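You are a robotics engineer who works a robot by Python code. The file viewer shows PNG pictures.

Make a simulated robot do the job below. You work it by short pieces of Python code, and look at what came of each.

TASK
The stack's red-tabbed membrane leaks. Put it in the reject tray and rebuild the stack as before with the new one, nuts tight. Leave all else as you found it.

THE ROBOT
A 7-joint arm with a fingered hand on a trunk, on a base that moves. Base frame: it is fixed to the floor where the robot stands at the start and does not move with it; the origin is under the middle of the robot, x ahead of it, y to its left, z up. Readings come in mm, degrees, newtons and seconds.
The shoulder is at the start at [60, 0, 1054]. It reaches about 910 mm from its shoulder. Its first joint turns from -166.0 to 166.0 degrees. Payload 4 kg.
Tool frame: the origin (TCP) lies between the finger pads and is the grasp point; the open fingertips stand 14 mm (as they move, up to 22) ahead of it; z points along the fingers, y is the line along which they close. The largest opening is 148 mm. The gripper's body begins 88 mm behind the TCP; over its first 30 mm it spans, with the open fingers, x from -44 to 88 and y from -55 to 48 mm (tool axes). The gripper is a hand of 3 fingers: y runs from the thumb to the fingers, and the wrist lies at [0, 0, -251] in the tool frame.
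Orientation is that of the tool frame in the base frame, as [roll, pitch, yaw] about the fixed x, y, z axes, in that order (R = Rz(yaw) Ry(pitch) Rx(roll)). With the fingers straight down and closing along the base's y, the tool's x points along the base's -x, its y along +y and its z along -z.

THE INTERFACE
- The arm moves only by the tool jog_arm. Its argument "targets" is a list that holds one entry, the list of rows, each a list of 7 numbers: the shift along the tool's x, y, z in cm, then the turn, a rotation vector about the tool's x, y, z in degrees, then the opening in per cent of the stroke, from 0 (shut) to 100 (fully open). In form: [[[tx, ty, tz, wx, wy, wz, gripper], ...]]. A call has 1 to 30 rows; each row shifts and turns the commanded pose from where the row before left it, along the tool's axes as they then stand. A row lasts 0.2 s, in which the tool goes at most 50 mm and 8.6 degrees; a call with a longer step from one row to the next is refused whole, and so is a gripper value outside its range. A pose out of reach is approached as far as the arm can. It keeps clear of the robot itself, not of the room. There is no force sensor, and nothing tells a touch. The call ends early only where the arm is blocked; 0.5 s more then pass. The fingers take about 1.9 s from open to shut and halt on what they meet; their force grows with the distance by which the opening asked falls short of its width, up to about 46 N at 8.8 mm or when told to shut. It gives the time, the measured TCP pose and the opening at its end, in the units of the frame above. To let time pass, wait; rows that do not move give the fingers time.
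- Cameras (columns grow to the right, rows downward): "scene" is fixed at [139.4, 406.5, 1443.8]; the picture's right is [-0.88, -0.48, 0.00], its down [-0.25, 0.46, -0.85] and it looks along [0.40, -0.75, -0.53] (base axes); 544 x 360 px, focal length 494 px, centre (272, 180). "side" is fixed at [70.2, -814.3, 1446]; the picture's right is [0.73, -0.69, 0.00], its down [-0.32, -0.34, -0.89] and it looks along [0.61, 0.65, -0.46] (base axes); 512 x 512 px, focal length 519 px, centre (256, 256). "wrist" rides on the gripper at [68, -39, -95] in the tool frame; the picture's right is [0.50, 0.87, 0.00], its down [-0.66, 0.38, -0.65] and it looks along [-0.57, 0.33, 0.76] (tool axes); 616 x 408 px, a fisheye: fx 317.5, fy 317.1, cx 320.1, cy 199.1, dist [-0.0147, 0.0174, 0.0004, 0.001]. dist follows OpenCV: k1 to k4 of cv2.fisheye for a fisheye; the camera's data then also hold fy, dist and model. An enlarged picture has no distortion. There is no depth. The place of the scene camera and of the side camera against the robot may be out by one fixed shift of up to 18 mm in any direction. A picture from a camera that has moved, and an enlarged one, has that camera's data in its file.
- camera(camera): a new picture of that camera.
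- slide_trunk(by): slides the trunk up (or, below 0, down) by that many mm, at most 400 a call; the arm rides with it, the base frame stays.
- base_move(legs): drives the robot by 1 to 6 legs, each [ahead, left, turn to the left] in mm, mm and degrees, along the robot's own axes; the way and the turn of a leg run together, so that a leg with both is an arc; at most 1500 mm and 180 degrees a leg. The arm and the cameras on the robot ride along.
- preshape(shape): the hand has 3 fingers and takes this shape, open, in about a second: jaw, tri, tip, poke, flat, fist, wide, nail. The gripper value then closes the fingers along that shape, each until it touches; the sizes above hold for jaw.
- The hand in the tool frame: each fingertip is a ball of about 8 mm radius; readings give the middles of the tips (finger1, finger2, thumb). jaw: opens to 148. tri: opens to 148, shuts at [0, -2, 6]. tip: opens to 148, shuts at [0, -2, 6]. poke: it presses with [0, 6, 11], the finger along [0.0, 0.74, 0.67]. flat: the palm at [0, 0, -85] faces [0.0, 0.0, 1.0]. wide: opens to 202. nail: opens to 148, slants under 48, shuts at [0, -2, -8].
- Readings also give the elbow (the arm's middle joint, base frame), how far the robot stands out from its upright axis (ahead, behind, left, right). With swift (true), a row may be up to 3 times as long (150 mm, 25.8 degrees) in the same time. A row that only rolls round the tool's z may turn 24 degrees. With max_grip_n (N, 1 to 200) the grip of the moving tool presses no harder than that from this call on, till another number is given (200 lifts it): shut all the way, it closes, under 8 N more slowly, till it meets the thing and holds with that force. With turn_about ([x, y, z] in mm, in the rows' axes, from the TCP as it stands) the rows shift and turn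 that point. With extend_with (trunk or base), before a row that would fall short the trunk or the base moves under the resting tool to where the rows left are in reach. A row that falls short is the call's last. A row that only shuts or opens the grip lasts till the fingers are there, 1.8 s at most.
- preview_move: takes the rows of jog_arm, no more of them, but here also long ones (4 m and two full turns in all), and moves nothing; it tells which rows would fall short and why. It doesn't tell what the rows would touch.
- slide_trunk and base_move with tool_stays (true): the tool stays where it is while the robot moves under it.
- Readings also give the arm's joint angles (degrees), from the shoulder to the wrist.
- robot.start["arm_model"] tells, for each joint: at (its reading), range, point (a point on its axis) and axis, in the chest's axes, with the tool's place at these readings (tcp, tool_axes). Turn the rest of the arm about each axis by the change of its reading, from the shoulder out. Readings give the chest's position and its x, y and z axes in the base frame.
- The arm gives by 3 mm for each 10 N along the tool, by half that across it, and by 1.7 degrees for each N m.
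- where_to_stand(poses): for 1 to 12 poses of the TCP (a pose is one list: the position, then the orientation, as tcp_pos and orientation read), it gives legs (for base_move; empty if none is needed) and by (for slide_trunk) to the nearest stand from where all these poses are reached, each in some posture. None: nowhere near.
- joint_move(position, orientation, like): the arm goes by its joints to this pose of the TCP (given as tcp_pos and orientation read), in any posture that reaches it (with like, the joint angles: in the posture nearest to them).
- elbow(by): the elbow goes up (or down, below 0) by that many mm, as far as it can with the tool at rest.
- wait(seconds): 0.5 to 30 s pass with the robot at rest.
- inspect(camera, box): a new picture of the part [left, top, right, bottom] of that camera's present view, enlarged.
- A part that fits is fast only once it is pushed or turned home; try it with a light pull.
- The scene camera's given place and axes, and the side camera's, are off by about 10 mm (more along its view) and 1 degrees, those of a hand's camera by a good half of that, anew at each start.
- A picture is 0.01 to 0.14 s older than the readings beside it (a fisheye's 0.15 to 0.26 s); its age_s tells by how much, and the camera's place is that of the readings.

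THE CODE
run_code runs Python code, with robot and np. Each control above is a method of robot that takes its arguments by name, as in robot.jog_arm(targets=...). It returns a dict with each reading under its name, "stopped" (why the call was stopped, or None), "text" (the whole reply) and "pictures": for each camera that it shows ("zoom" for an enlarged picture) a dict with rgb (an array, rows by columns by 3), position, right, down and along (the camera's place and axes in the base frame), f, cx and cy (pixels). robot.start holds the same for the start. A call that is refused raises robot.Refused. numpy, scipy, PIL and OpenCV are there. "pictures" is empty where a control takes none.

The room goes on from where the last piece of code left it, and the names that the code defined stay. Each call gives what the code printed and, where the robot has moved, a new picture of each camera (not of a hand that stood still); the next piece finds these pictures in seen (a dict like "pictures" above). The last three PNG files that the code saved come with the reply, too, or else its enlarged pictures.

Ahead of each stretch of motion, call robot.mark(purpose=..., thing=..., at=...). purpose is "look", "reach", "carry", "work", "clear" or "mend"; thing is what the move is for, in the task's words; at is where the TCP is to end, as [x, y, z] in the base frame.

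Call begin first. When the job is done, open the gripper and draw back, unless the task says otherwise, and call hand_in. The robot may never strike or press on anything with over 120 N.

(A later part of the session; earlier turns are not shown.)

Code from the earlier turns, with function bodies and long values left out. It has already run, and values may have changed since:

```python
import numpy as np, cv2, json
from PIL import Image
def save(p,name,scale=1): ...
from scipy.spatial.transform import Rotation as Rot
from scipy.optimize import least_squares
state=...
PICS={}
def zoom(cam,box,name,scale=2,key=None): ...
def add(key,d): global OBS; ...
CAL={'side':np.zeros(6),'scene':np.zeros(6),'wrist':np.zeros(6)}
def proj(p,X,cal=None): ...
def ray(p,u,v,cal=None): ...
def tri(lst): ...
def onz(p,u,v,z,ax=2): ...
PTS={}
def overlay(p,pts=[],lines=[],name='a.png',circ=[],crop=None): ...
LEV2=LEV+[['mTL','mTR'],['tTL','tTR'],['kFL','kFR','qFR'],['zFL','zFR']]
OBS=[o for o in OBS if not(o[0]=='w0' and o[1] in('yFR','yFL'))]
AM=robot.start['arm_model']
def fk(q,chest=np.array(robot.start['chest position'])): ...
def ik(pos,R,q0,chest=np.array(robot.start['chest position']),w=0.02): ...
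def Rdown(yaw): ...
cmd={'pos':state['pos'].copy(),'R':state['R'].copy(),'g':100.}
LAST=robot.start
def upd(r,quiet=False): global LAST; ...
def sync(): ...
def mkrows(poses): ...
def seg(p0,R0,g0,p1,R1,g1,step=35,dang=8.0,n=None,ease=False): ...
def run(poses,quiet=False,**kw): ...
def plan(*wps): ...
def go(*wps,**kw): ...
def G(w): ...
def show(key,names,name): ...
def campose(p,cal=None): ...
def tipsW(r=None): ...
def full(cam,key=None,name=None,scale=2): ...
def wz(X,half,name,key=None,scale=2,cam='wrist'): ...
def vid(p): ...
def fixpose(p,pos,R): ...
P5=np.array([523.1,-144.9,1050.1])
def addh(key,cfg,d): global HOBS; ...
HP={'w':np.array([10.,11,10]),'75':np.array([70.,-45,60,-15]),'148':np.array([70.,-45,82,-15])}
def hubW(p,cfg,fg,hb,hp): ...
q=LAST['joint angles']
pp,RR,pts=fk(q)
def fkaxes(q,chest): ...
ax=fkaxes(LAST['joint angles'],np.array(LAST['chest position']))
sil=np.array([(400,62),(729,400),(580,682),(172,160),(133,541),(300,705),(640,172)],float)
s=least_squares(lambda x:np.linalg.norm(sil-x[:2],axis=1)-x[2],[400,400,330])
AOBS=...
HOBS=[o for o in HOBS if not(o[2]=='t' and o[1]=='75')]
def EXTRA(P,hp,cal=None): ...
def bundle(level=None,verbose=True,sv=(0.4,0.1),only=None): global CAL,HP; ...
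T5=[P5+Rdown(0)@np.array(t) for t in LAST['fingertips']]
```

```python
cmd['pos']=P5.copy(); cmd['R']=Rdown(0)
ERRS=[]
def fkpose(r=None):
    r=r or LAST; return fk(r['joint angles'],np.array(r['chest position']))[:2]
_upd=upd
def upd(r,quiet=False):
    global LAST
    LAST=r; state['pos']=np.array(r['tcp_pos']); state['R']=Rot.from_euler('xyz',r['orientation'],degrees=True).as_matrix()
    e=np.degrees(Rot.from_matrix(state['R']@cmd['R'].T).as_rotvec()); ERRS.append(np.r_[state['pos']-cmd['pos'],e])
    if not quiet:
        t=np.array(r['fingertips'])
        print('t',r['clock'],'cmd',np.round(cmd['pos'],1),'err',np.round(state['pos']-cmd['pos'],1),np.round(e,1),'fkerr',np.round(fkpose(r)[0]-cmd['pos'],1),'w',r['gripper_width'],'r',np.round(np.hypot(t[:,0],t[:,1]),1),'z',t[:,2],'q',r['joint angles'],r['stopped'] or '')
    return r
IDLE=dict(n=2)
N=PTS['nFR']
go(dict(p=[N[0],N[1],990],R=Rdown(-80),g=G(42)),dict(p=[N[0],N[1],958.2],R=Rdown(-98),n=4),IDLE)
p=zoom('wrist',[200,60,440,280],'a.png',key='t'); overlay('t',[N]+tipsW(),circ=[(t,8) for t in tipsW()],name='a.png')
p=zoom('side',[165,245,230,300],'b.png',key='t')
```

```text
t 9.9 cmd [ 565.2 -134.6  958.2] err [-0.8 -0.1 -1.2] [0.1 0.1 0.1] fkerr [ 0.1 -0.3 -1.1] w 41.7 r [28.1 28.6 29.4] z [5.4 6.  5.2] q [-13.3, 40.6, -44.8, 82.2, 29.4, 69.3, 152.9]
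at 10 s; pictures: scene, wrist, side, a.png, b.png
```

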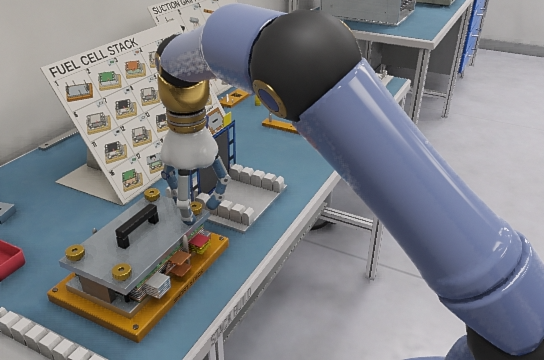

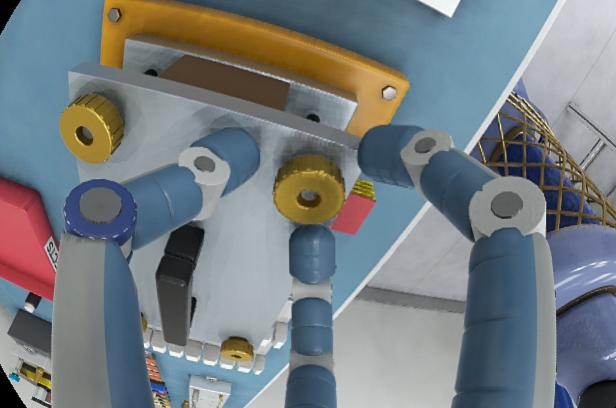

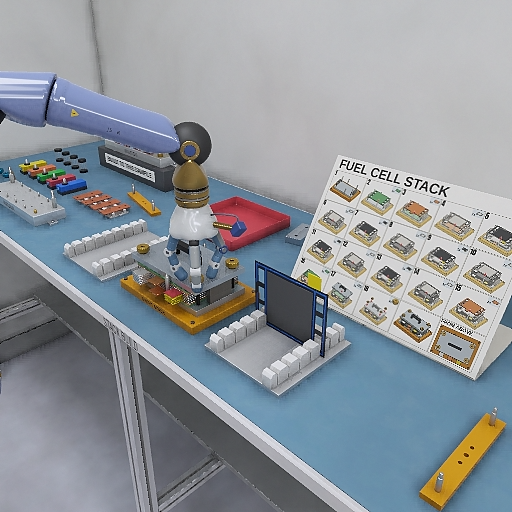

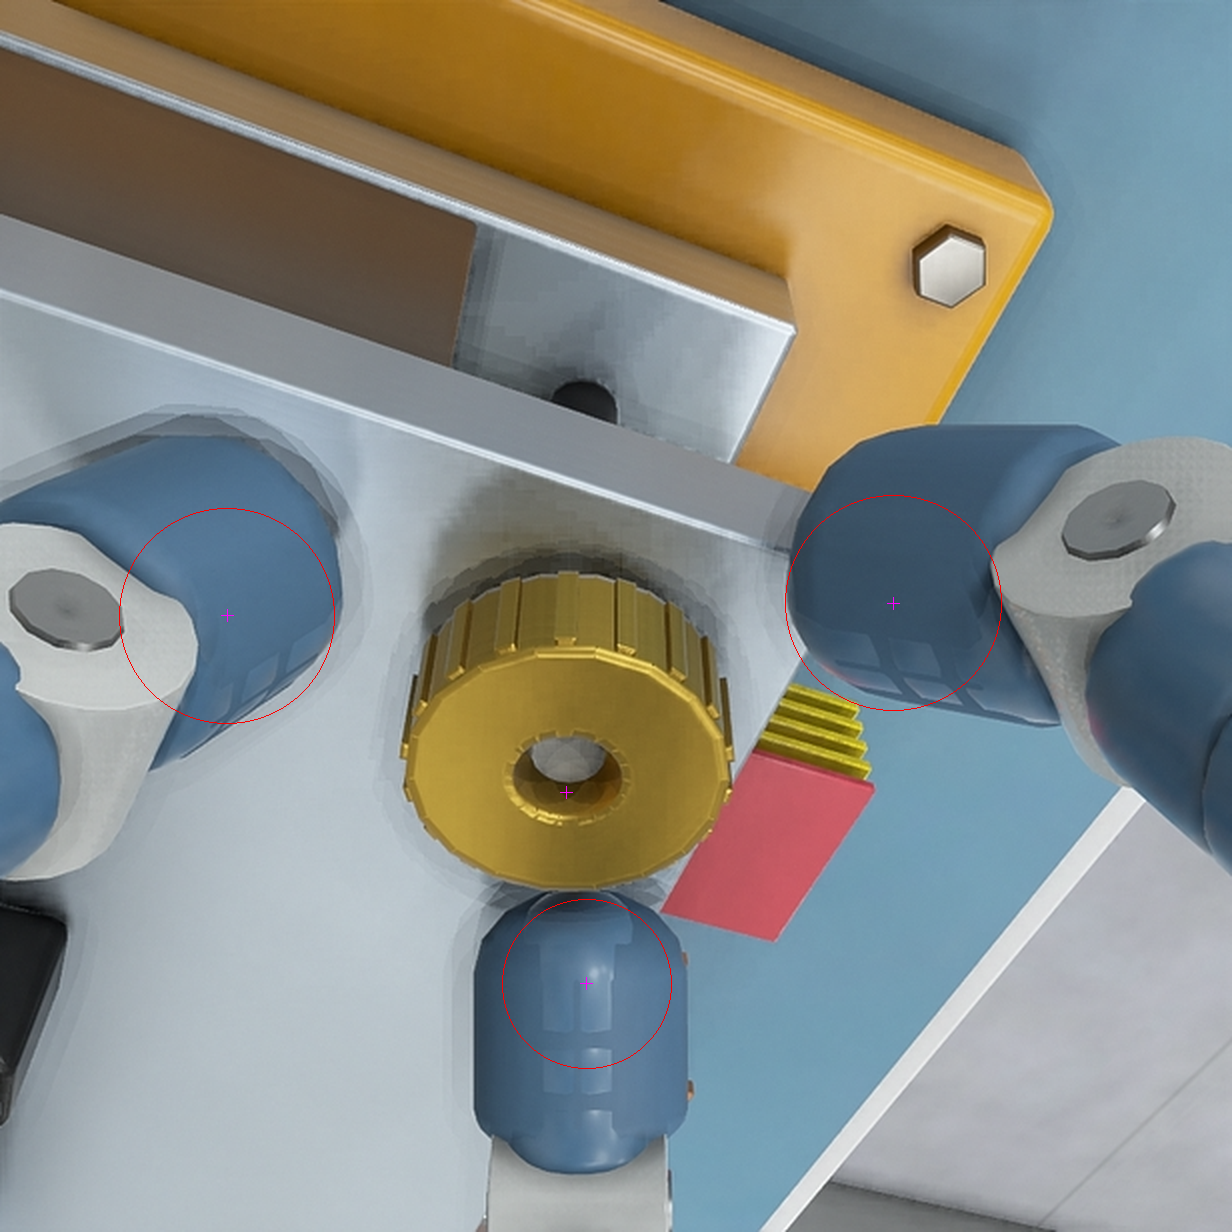

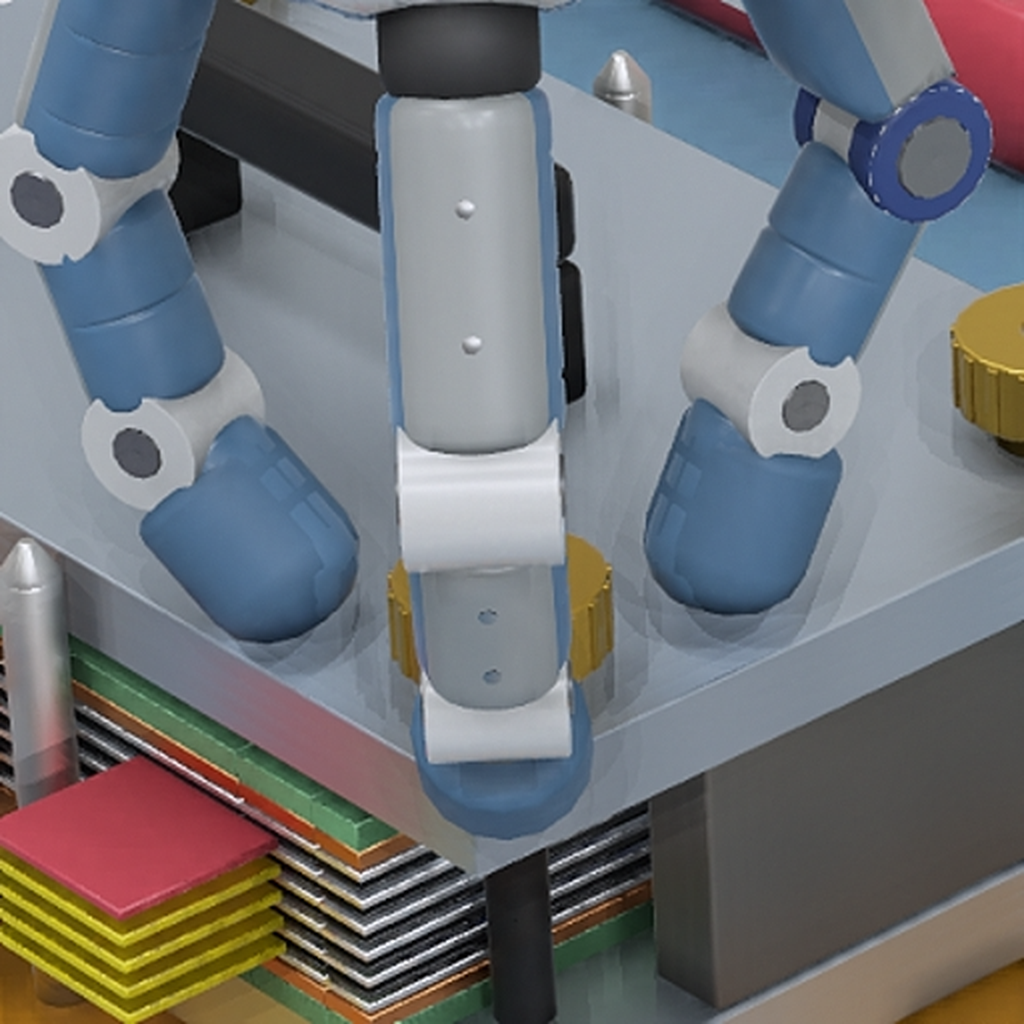

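```python
YAW=-98.
def roll(dyaw,g=None,step=22,dz=0,idle=0,**kw):
    """turn about the vertical; dz is applied in separate rows"""
    global YAW
    g=cmd['g'] if g is None else g
    n=int(np.ceil(abs(dyaw)/step)); ps=[]; p=cmd['pos'].copy()
    for i in range(1,n+1): ps.append((p+[0,0,dz*i/n],Rdown(YAW+dyaw*i/n),g))
    ps+=[ps[-1]]*idle
    r=run(ps,**kw); YAW+=dyaw; return r
go(dict(g=0,n=1),IDLE)
p=zoom('wrist',[250,130,380,260],'a.png',key='t')
robot.mark(purpose='work',thing='front right nut',at=list(cmd['pos']))
roll(45,step=15,idle=2)
p=zoom('wrist',[250,130,380,260],'b.png',key='t')
```

```text
t 12.0 cmd [ 565.2 -134.6  958.2] err [ 2.1 16.5 -4.4] [ 0.6 -0.1  0.5] fkerr [ 1.5 12.6 -4.5] w 15.5 r [16.3 22.1  6.7] z [-5.8 -8.5  0.2] q [-14.0, 40.6, -44.4, 82.6, 29.9, 69.1, 153.3] 
t 13.4 cmd [ 565.2 -134.6  958.2] err [2.5 1.5 3.9] [ 0.  -0.4  0.3] fkerr [3.  1.4 5.3] w 0.0 r [14.6 20.3  9.5] z [ 1.4 -4.8 -2.1] q [-7.9, 37.3, -35.0, 81.7, 22.3, 67.6, 112.8]
at 13 s; pictures: scene, wrist, side, a.png, b.png
```

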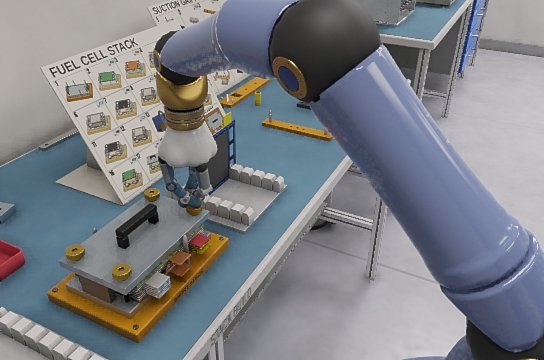

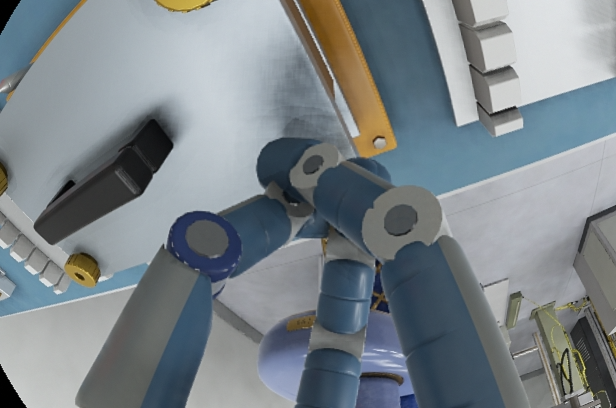

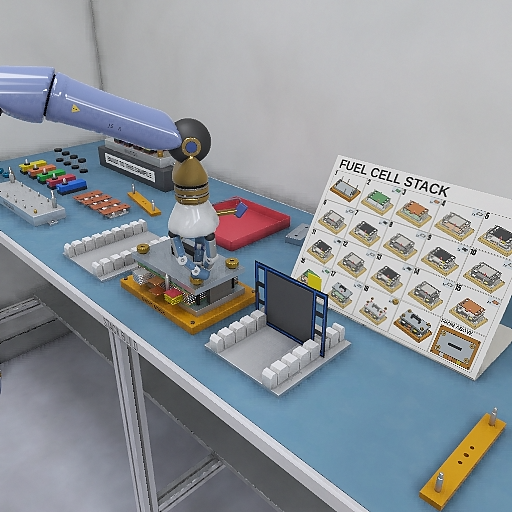

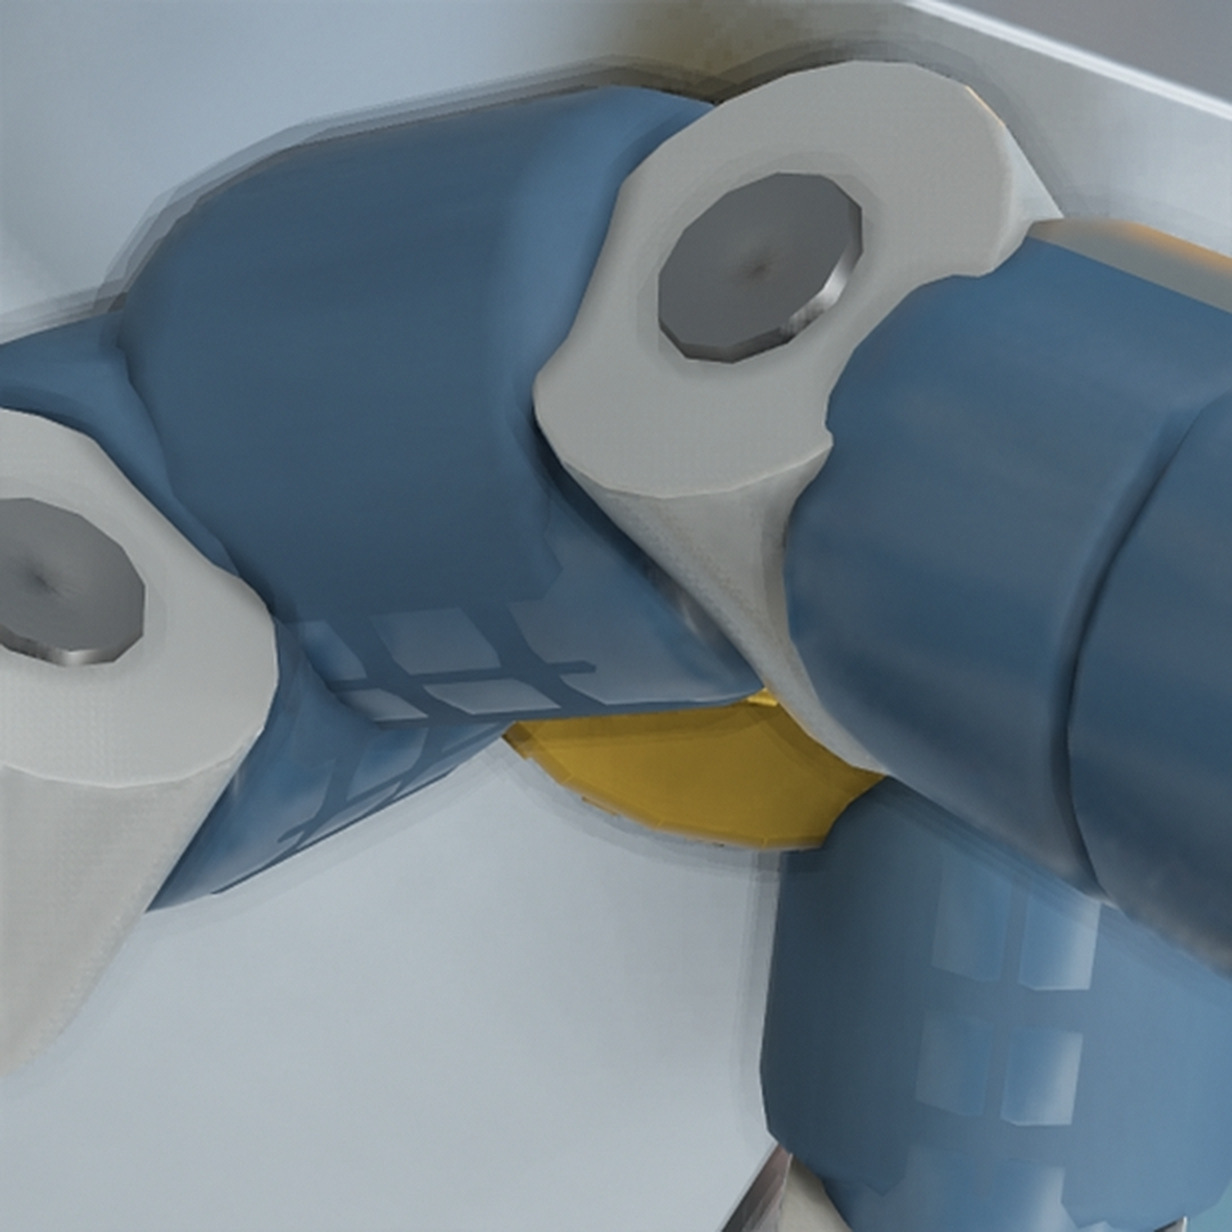

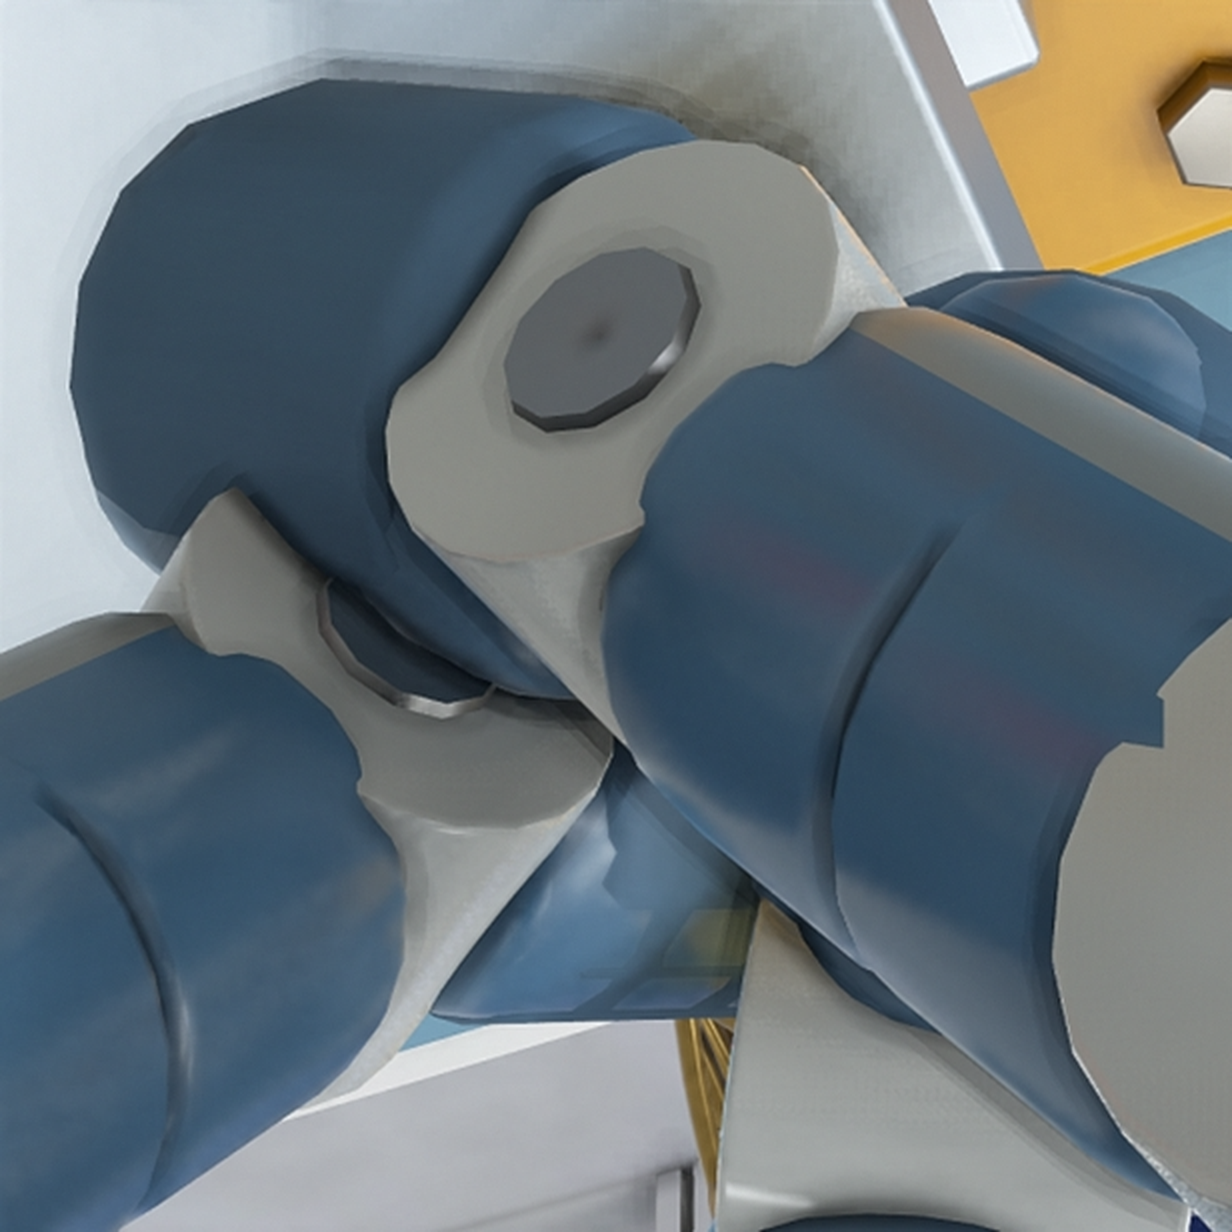

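```python
print(LAST['fingertips'])
p=zoom('side',[165,245,230,300],'a.png',key='t')
robot.mark(purpose='mend',thing='front right nut',at=[N[0],N[1],975])
go(dict(p=[N[0],N[1],976],n=2),dict(g=G(42),n=1),IDLE)
p=zoom('wrist',[200,60,440,280],'b.png',key='t'); overlay('t',[N]+tipsW(),circ=[(t,8) for t in tipsW()],name='b.png')
```

```text
[[4.1, -14.0, 1.4], [18.7, 7.9, -4.8], [-0.2, 9.5, -2.1]]
t 15.3 cmd [ 565.2 -134.6  976. ] err [ 1.1 -0.  -0.6] [-0.  -0.1  0.1] fkerr [ 0.9 -0.6  0.1] w 42.1 r [28.6 28.8 29. ] z [6.2 6.5 5.9] q [-7.9, 36.5, -35.4, 80.7, 21.6, 69.5, 113.1]
at 15 s; pictures: scene, wrist, side, a.png, b.png
```

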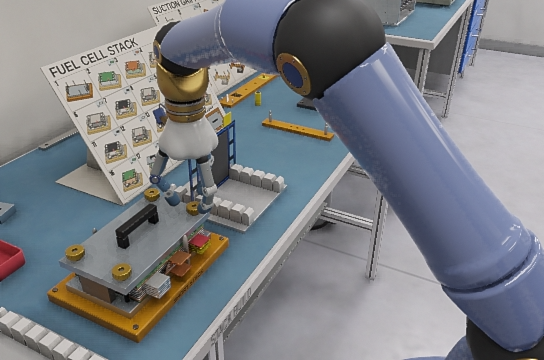

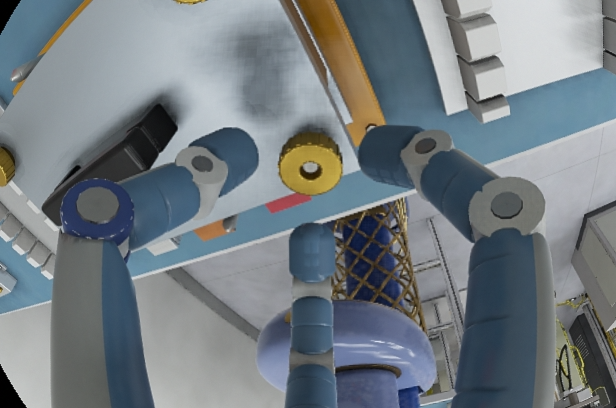

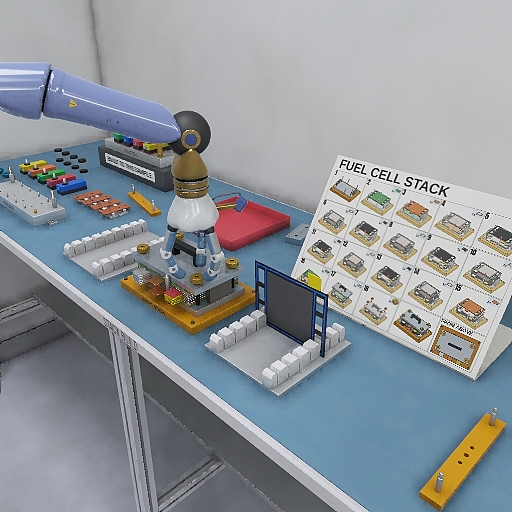

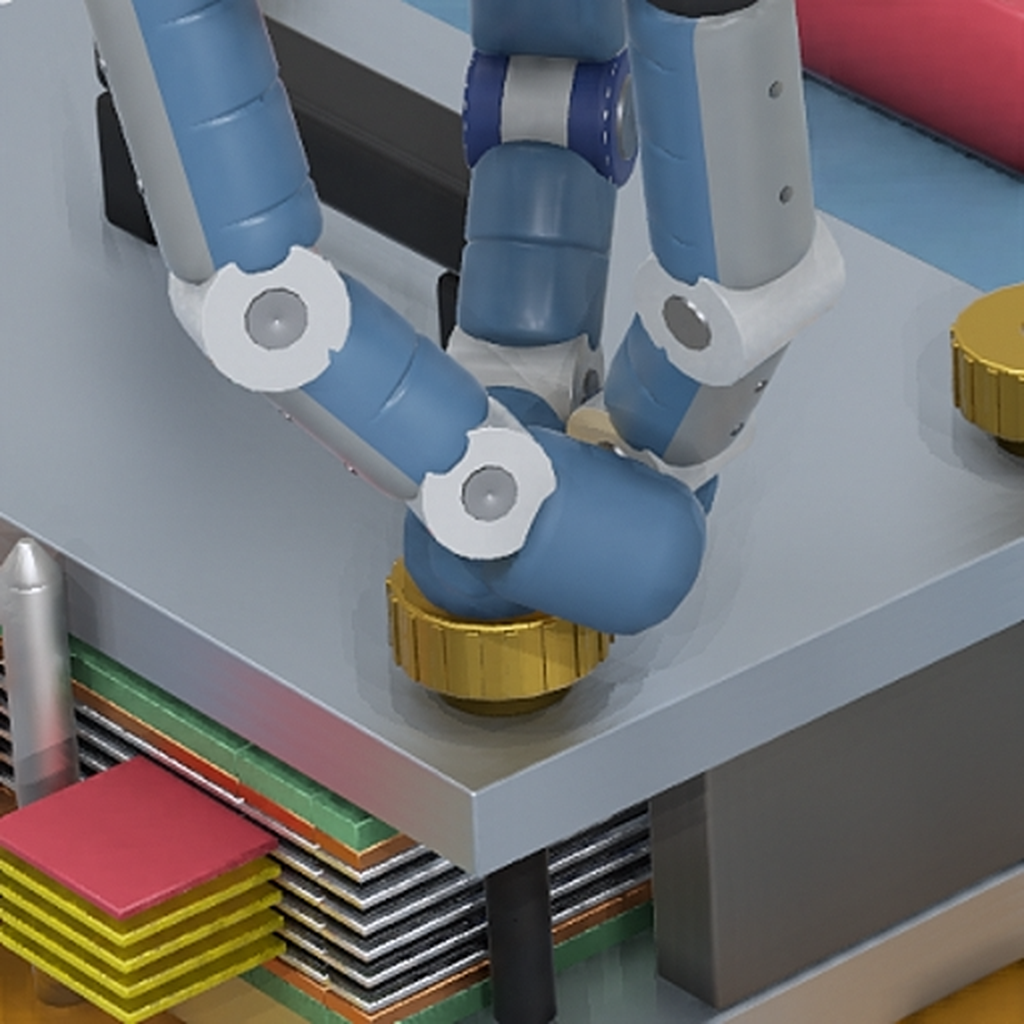

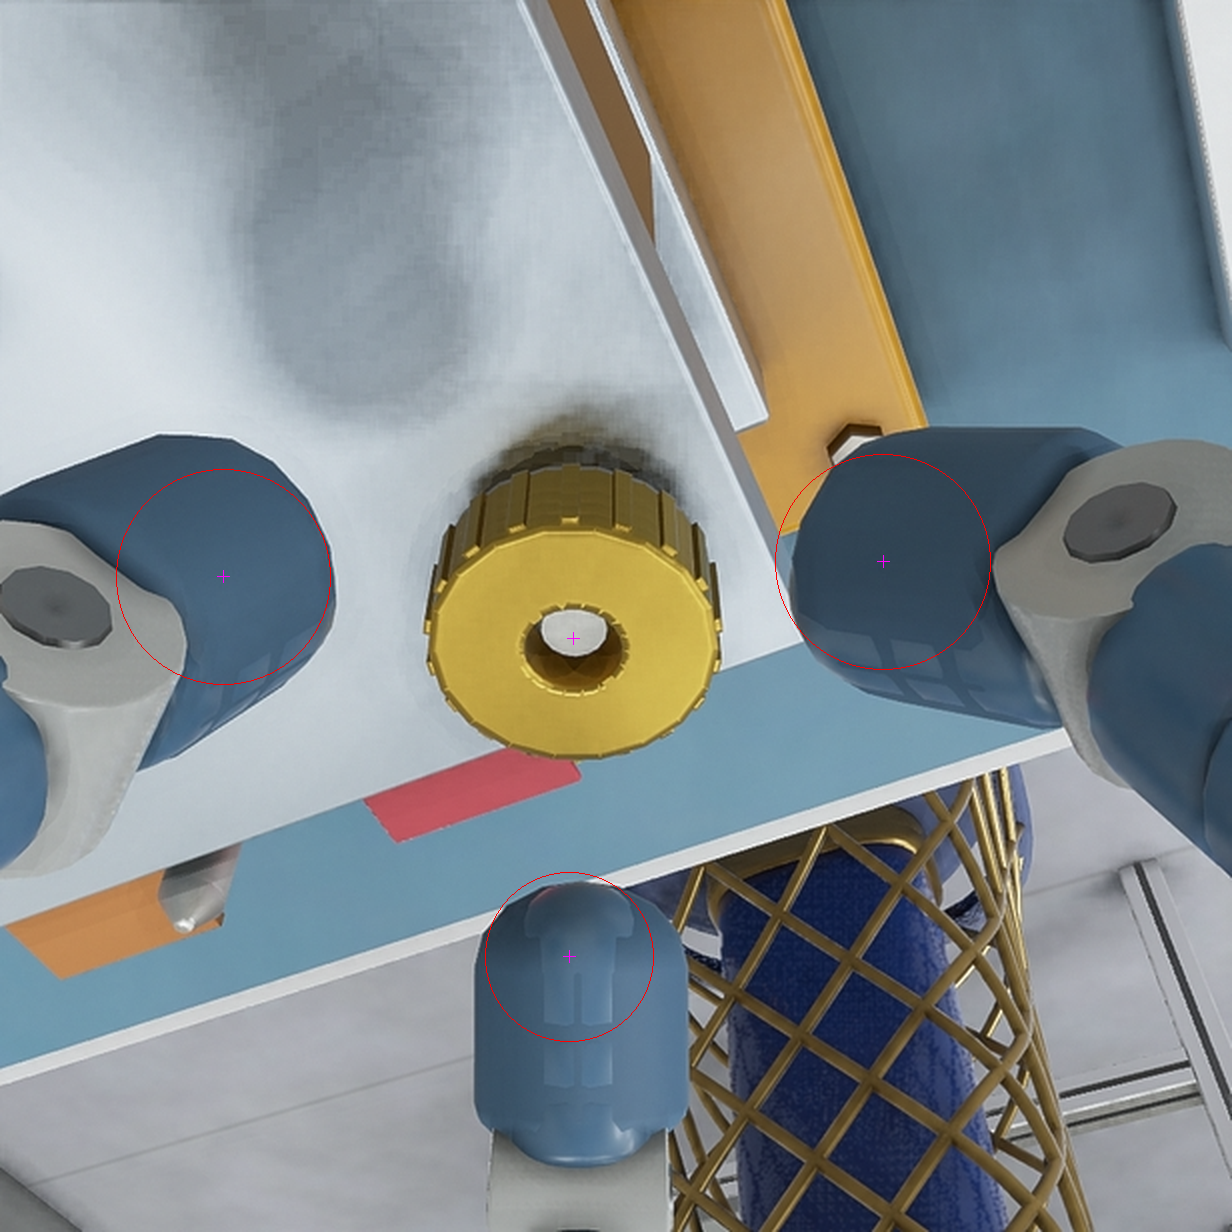

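```python
print(LAST['robot x, y, heading'],LAST['chest position'])
_zoom=zoom
def zoom(cam,box,name,scale=2,key=None,free=True):
    p=_zoom(cam,box,name,scale,key)
    if cam=='wrist' and free: fixpose(p,cmd['pos']+OFF,cmd['R'])
    elif free: p['tcp']=cmd['pos']+OFF; p['Rt']=cmd['R'].copy()
    return p
OFF=np.zeros(3)
def tipsW(free=True):
    return [(cmd['pos']+OFF+cmd['R']@np.array(t)) if free else state['pos']+state['R']@np.array(t) for t in LAST['fingertips']]
robot.mark(purpose='reach',thing='front right nut',at=[N[0],N[1],957.5])
YAW=-105.
go(dict(p=[N[0],N[1],957.8],R=Rdown(YAW),g=G(36)),dict(n=1))
go(dict(g=0,n=1),IDLE,max_grip_n=12)
print(LAST['fingertips'])
p=zoom('wrist',[230,100,400,280],'a.png',key='t')
p=zoom('side',[165,245,230,300],'b.png',key='t')
```

```text
[-4.2, -0.5, 0.1] [0.5, -0.7, 1054.7]
t 17.3 cmd [ 565.2 -134.6  957.8] err [ 1.1  0.3 -0.9] [-0.1 -0.3  0.1] fkerr [-0.4  1.1 -2.6] w 35.7 r [26.4 26.  25.1] z [6.  5.8 6.3] q [-14.8, 41.3, -47.2, 82.4, 31.2, 69.7, 158.7] 
t 19.2 cmd [ 565.2 -134.6  957.8] err [ 1.3  0.1 -1.2] [-0.1 -0.3  0.2] fkerr [-0.3  1.  -2.6] w 20.7 r [18.3 17.5 17.4] z [5.1 5.8 5.3] q [-14.8, 41.3, -47.2, 82.4, 31.2, 69.7, 158.6] 
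[[15.9, 9.0, 5.1], [-15.1, 8.8, 5.8], [0.7, -17.4, 5.3]]
at 19 s; pictures: scene, wrist, side, a.png, b.png
```

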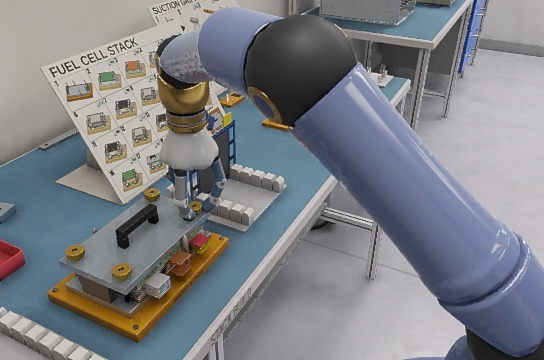

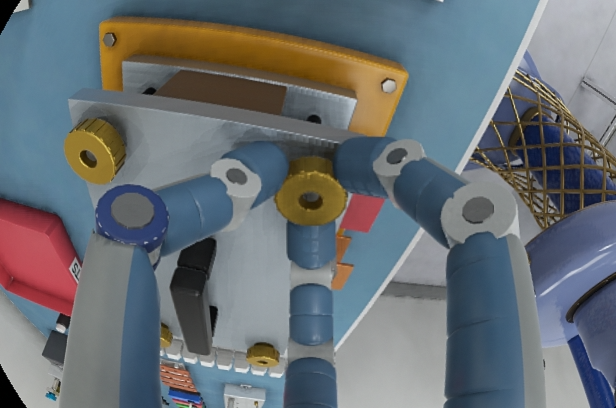

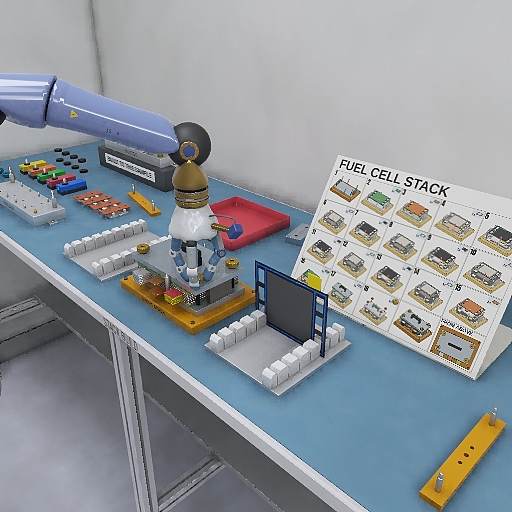

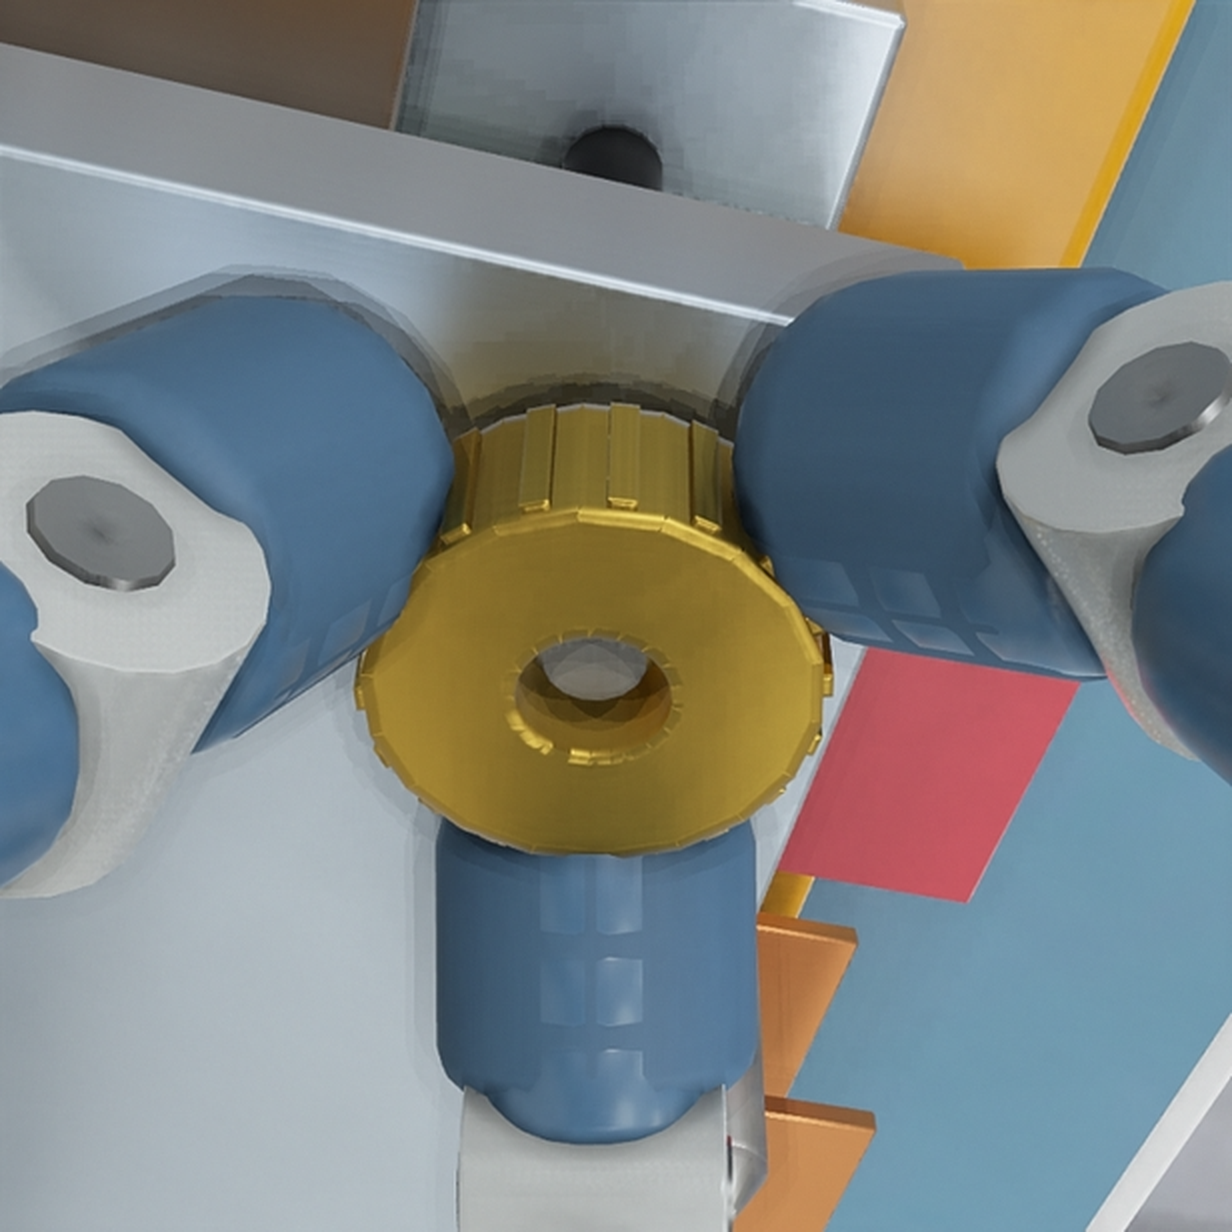

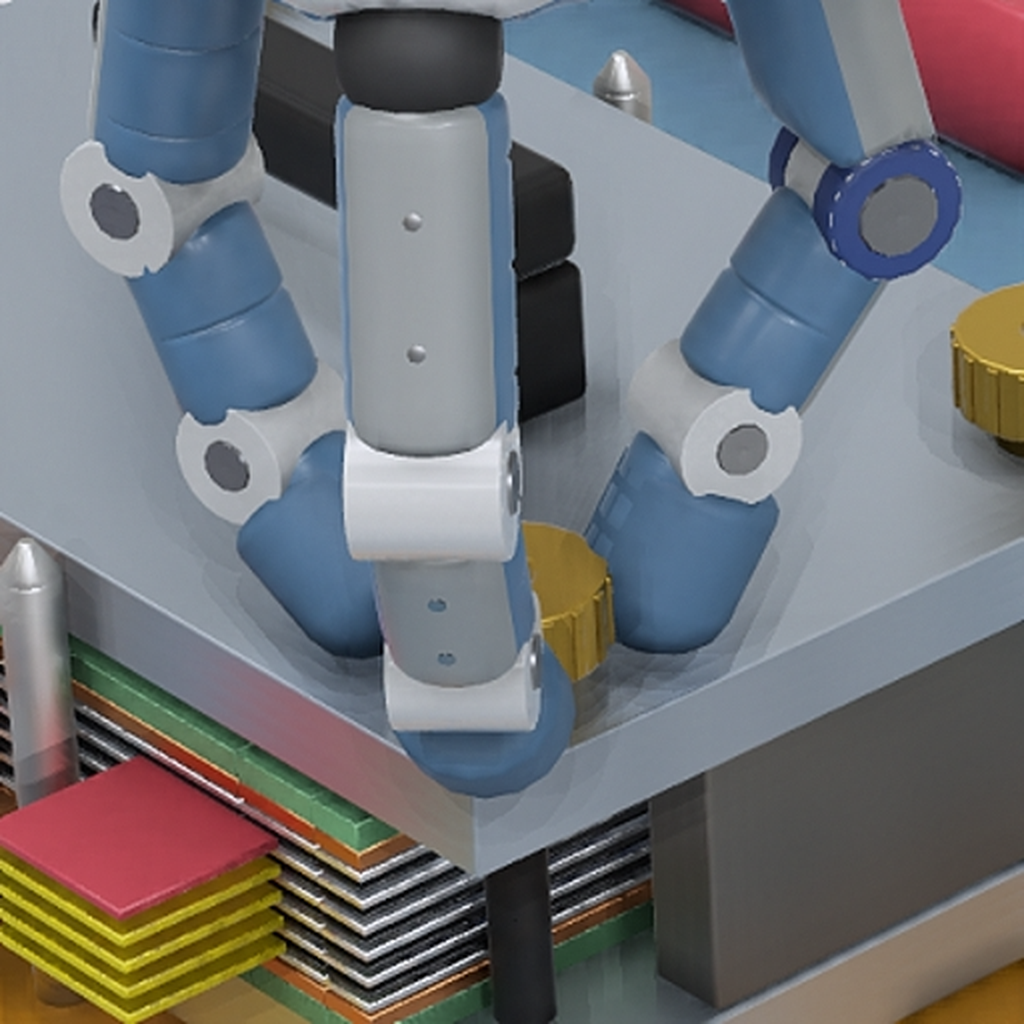

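```python
p=zoom('wrist',[230,100,400,280],None,key='t'); A=p['rgb']
print(np.linalg.norm(onz('t',362,690,955.9)-onz('t',826,680,955.9)),onz('t',594,693,955.9),np.linalg.norm(onz('t',517,693,955.9)-onz('t',671,693,955.9)))
ps=zoom('side',[178,262,218,298],None,key='t2'); SA=ps['rgb']
robot.mark(purpose='work',thing='front right nut',at=list(cmd['pos']))
roll(45,step=15,idle=2)
print(LAST['fingertips'])
p=zoom('wrist',[230,100,400,280],'a.png',key='t')
ps=zoom('side',[178,262,218,298],None,key='t2')
Image.fromarray(np.hstack([SA,ps['rgb']])).save('b.png')
```

```text
25.949066313999154 [ 564.54 -133.91  955.9 ] 8.634132953292644
t 20.8 cmd [ 565.2 -134.6  957.8] err [ 2.   1.3 -1.7] [ 0. -0.  0.] fkerr [ 0.5  1.2 -2.7] w 20.4 r [18.3 18.6 17.4] z [5.1 5.8 5.3] q [-9.3, 38.3, -37.4, 82.1, 24.1, 67.6, 118.6] 
[[15.9, 9.0, 5.1], [-16.6, 8.5, 5.8], [0.7, -17.4, 5.3]]
at 21 s; pictures: scene, wrist, side, a.png, b.png
```

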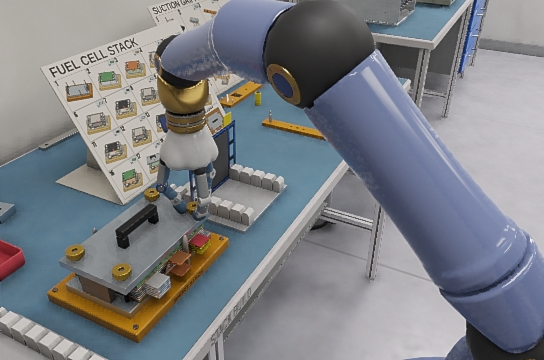

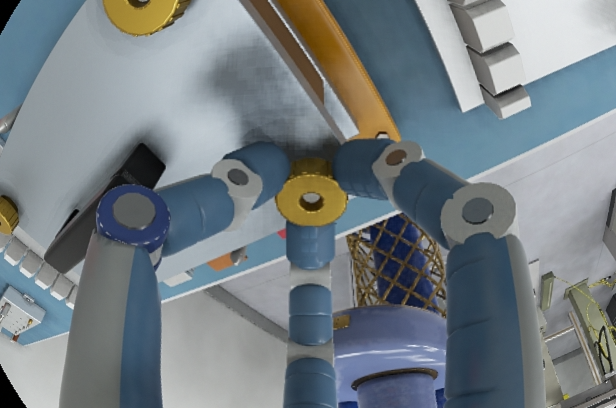

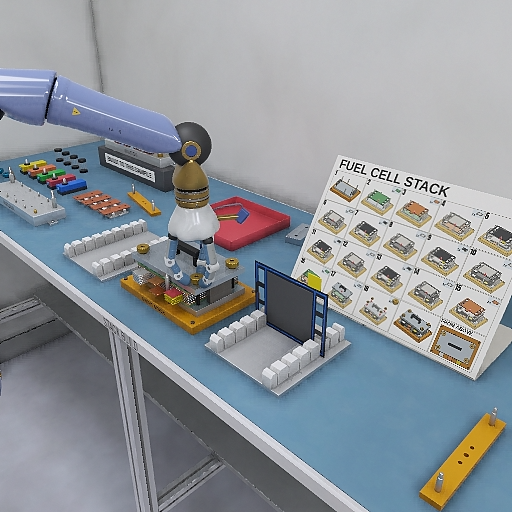

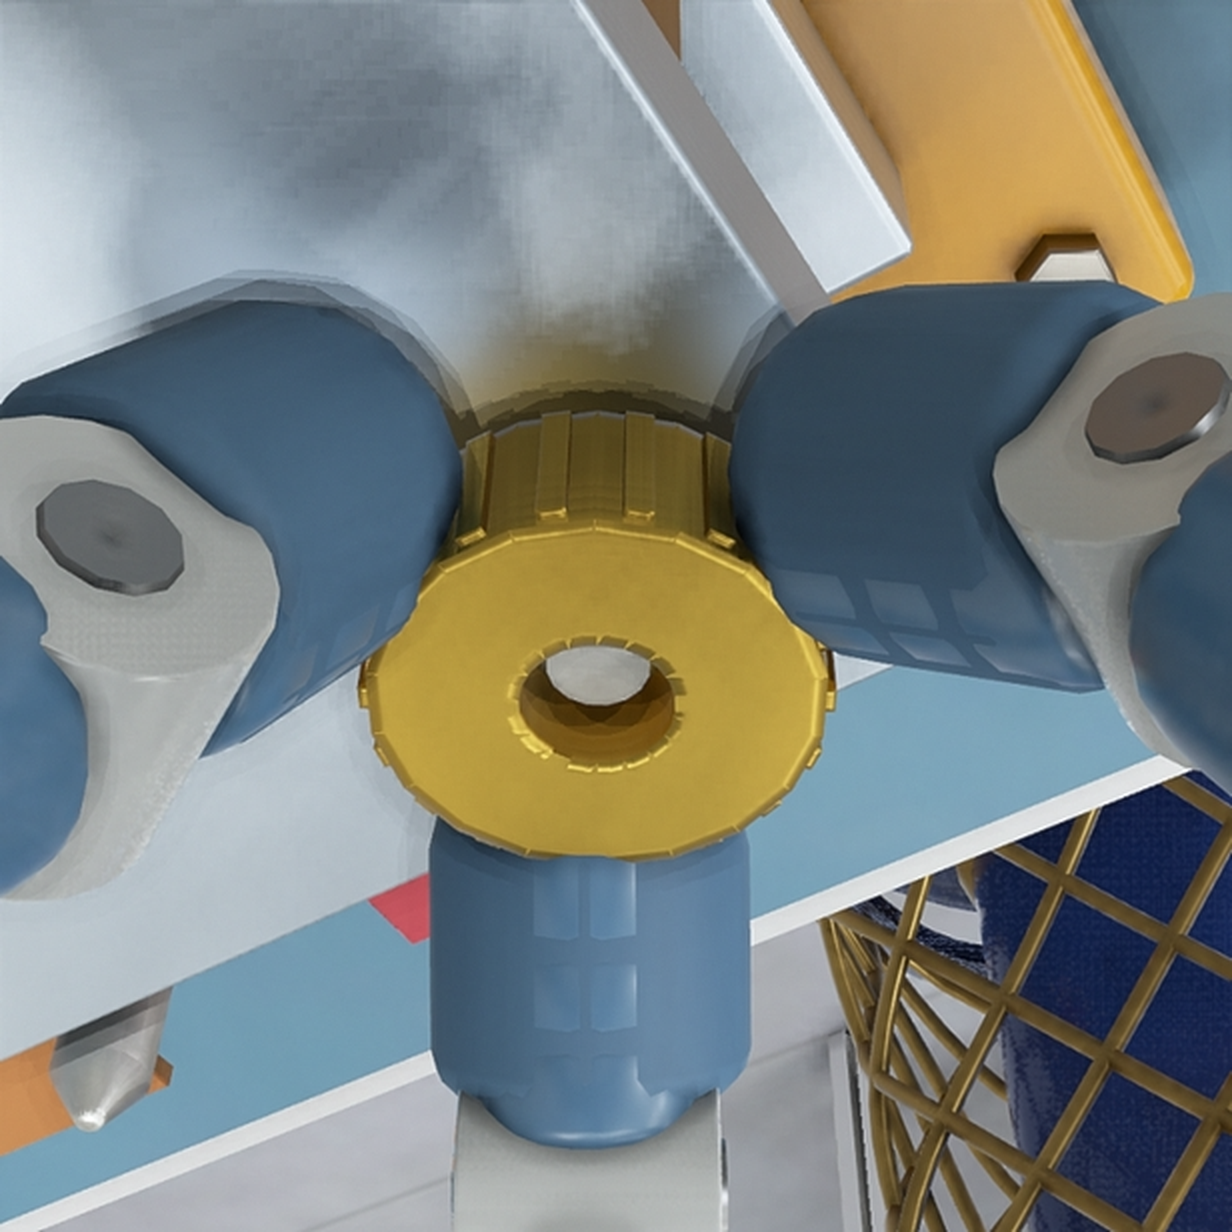

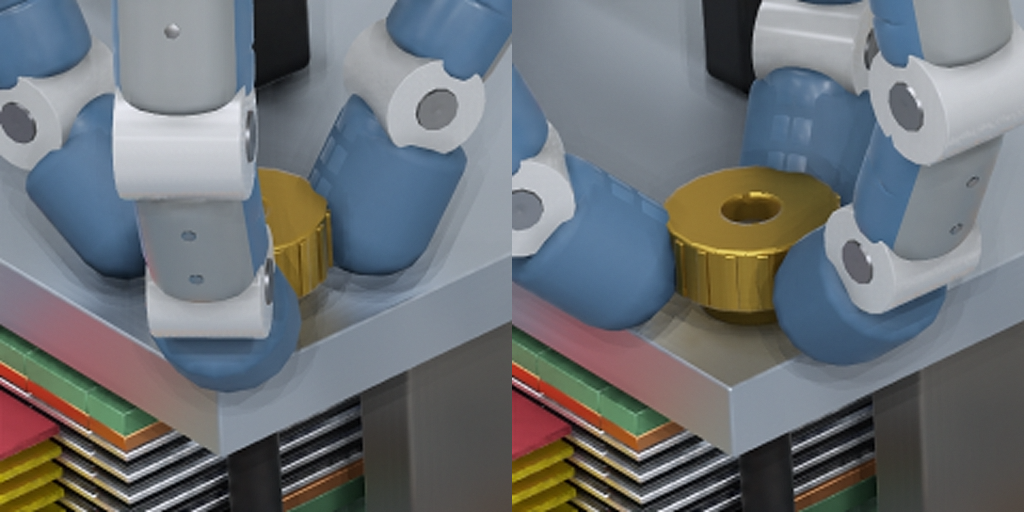

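```python
roll(275,step=23,idle=2)
print(LAST['fingertips'],YAW)
p=zoom('wrist',[230,100,400,280],'a.png',key='t')
ps=zoom('side',[178,262,218,298],'b.png',key='t2')
overlay('t2',[N,N+[0,0,2],N+[0,0,4]],name='b.png')
```

```text
t 23.7 cmd [ 565.2 -134.6  957.8] err [ 1.2 -1.4 -0.2] [-0.2 -0.   0.2] fkerr [-0.3 -1.2 -0.9] w 20.0 r [18.3 18.6 15.4] z [5.1 4.4 6.3] q [29.4, 34.9, 21.9, 82.0, -13.9, 65.7, -130.4] 
[[15.9, 9.0, 5.1], [-16.4, 8.7, 4.4], [-0.1, -15.4, 6.3]] 215.0
at 24 s; pictures: scene, wrist, side, a.png, b.png
```

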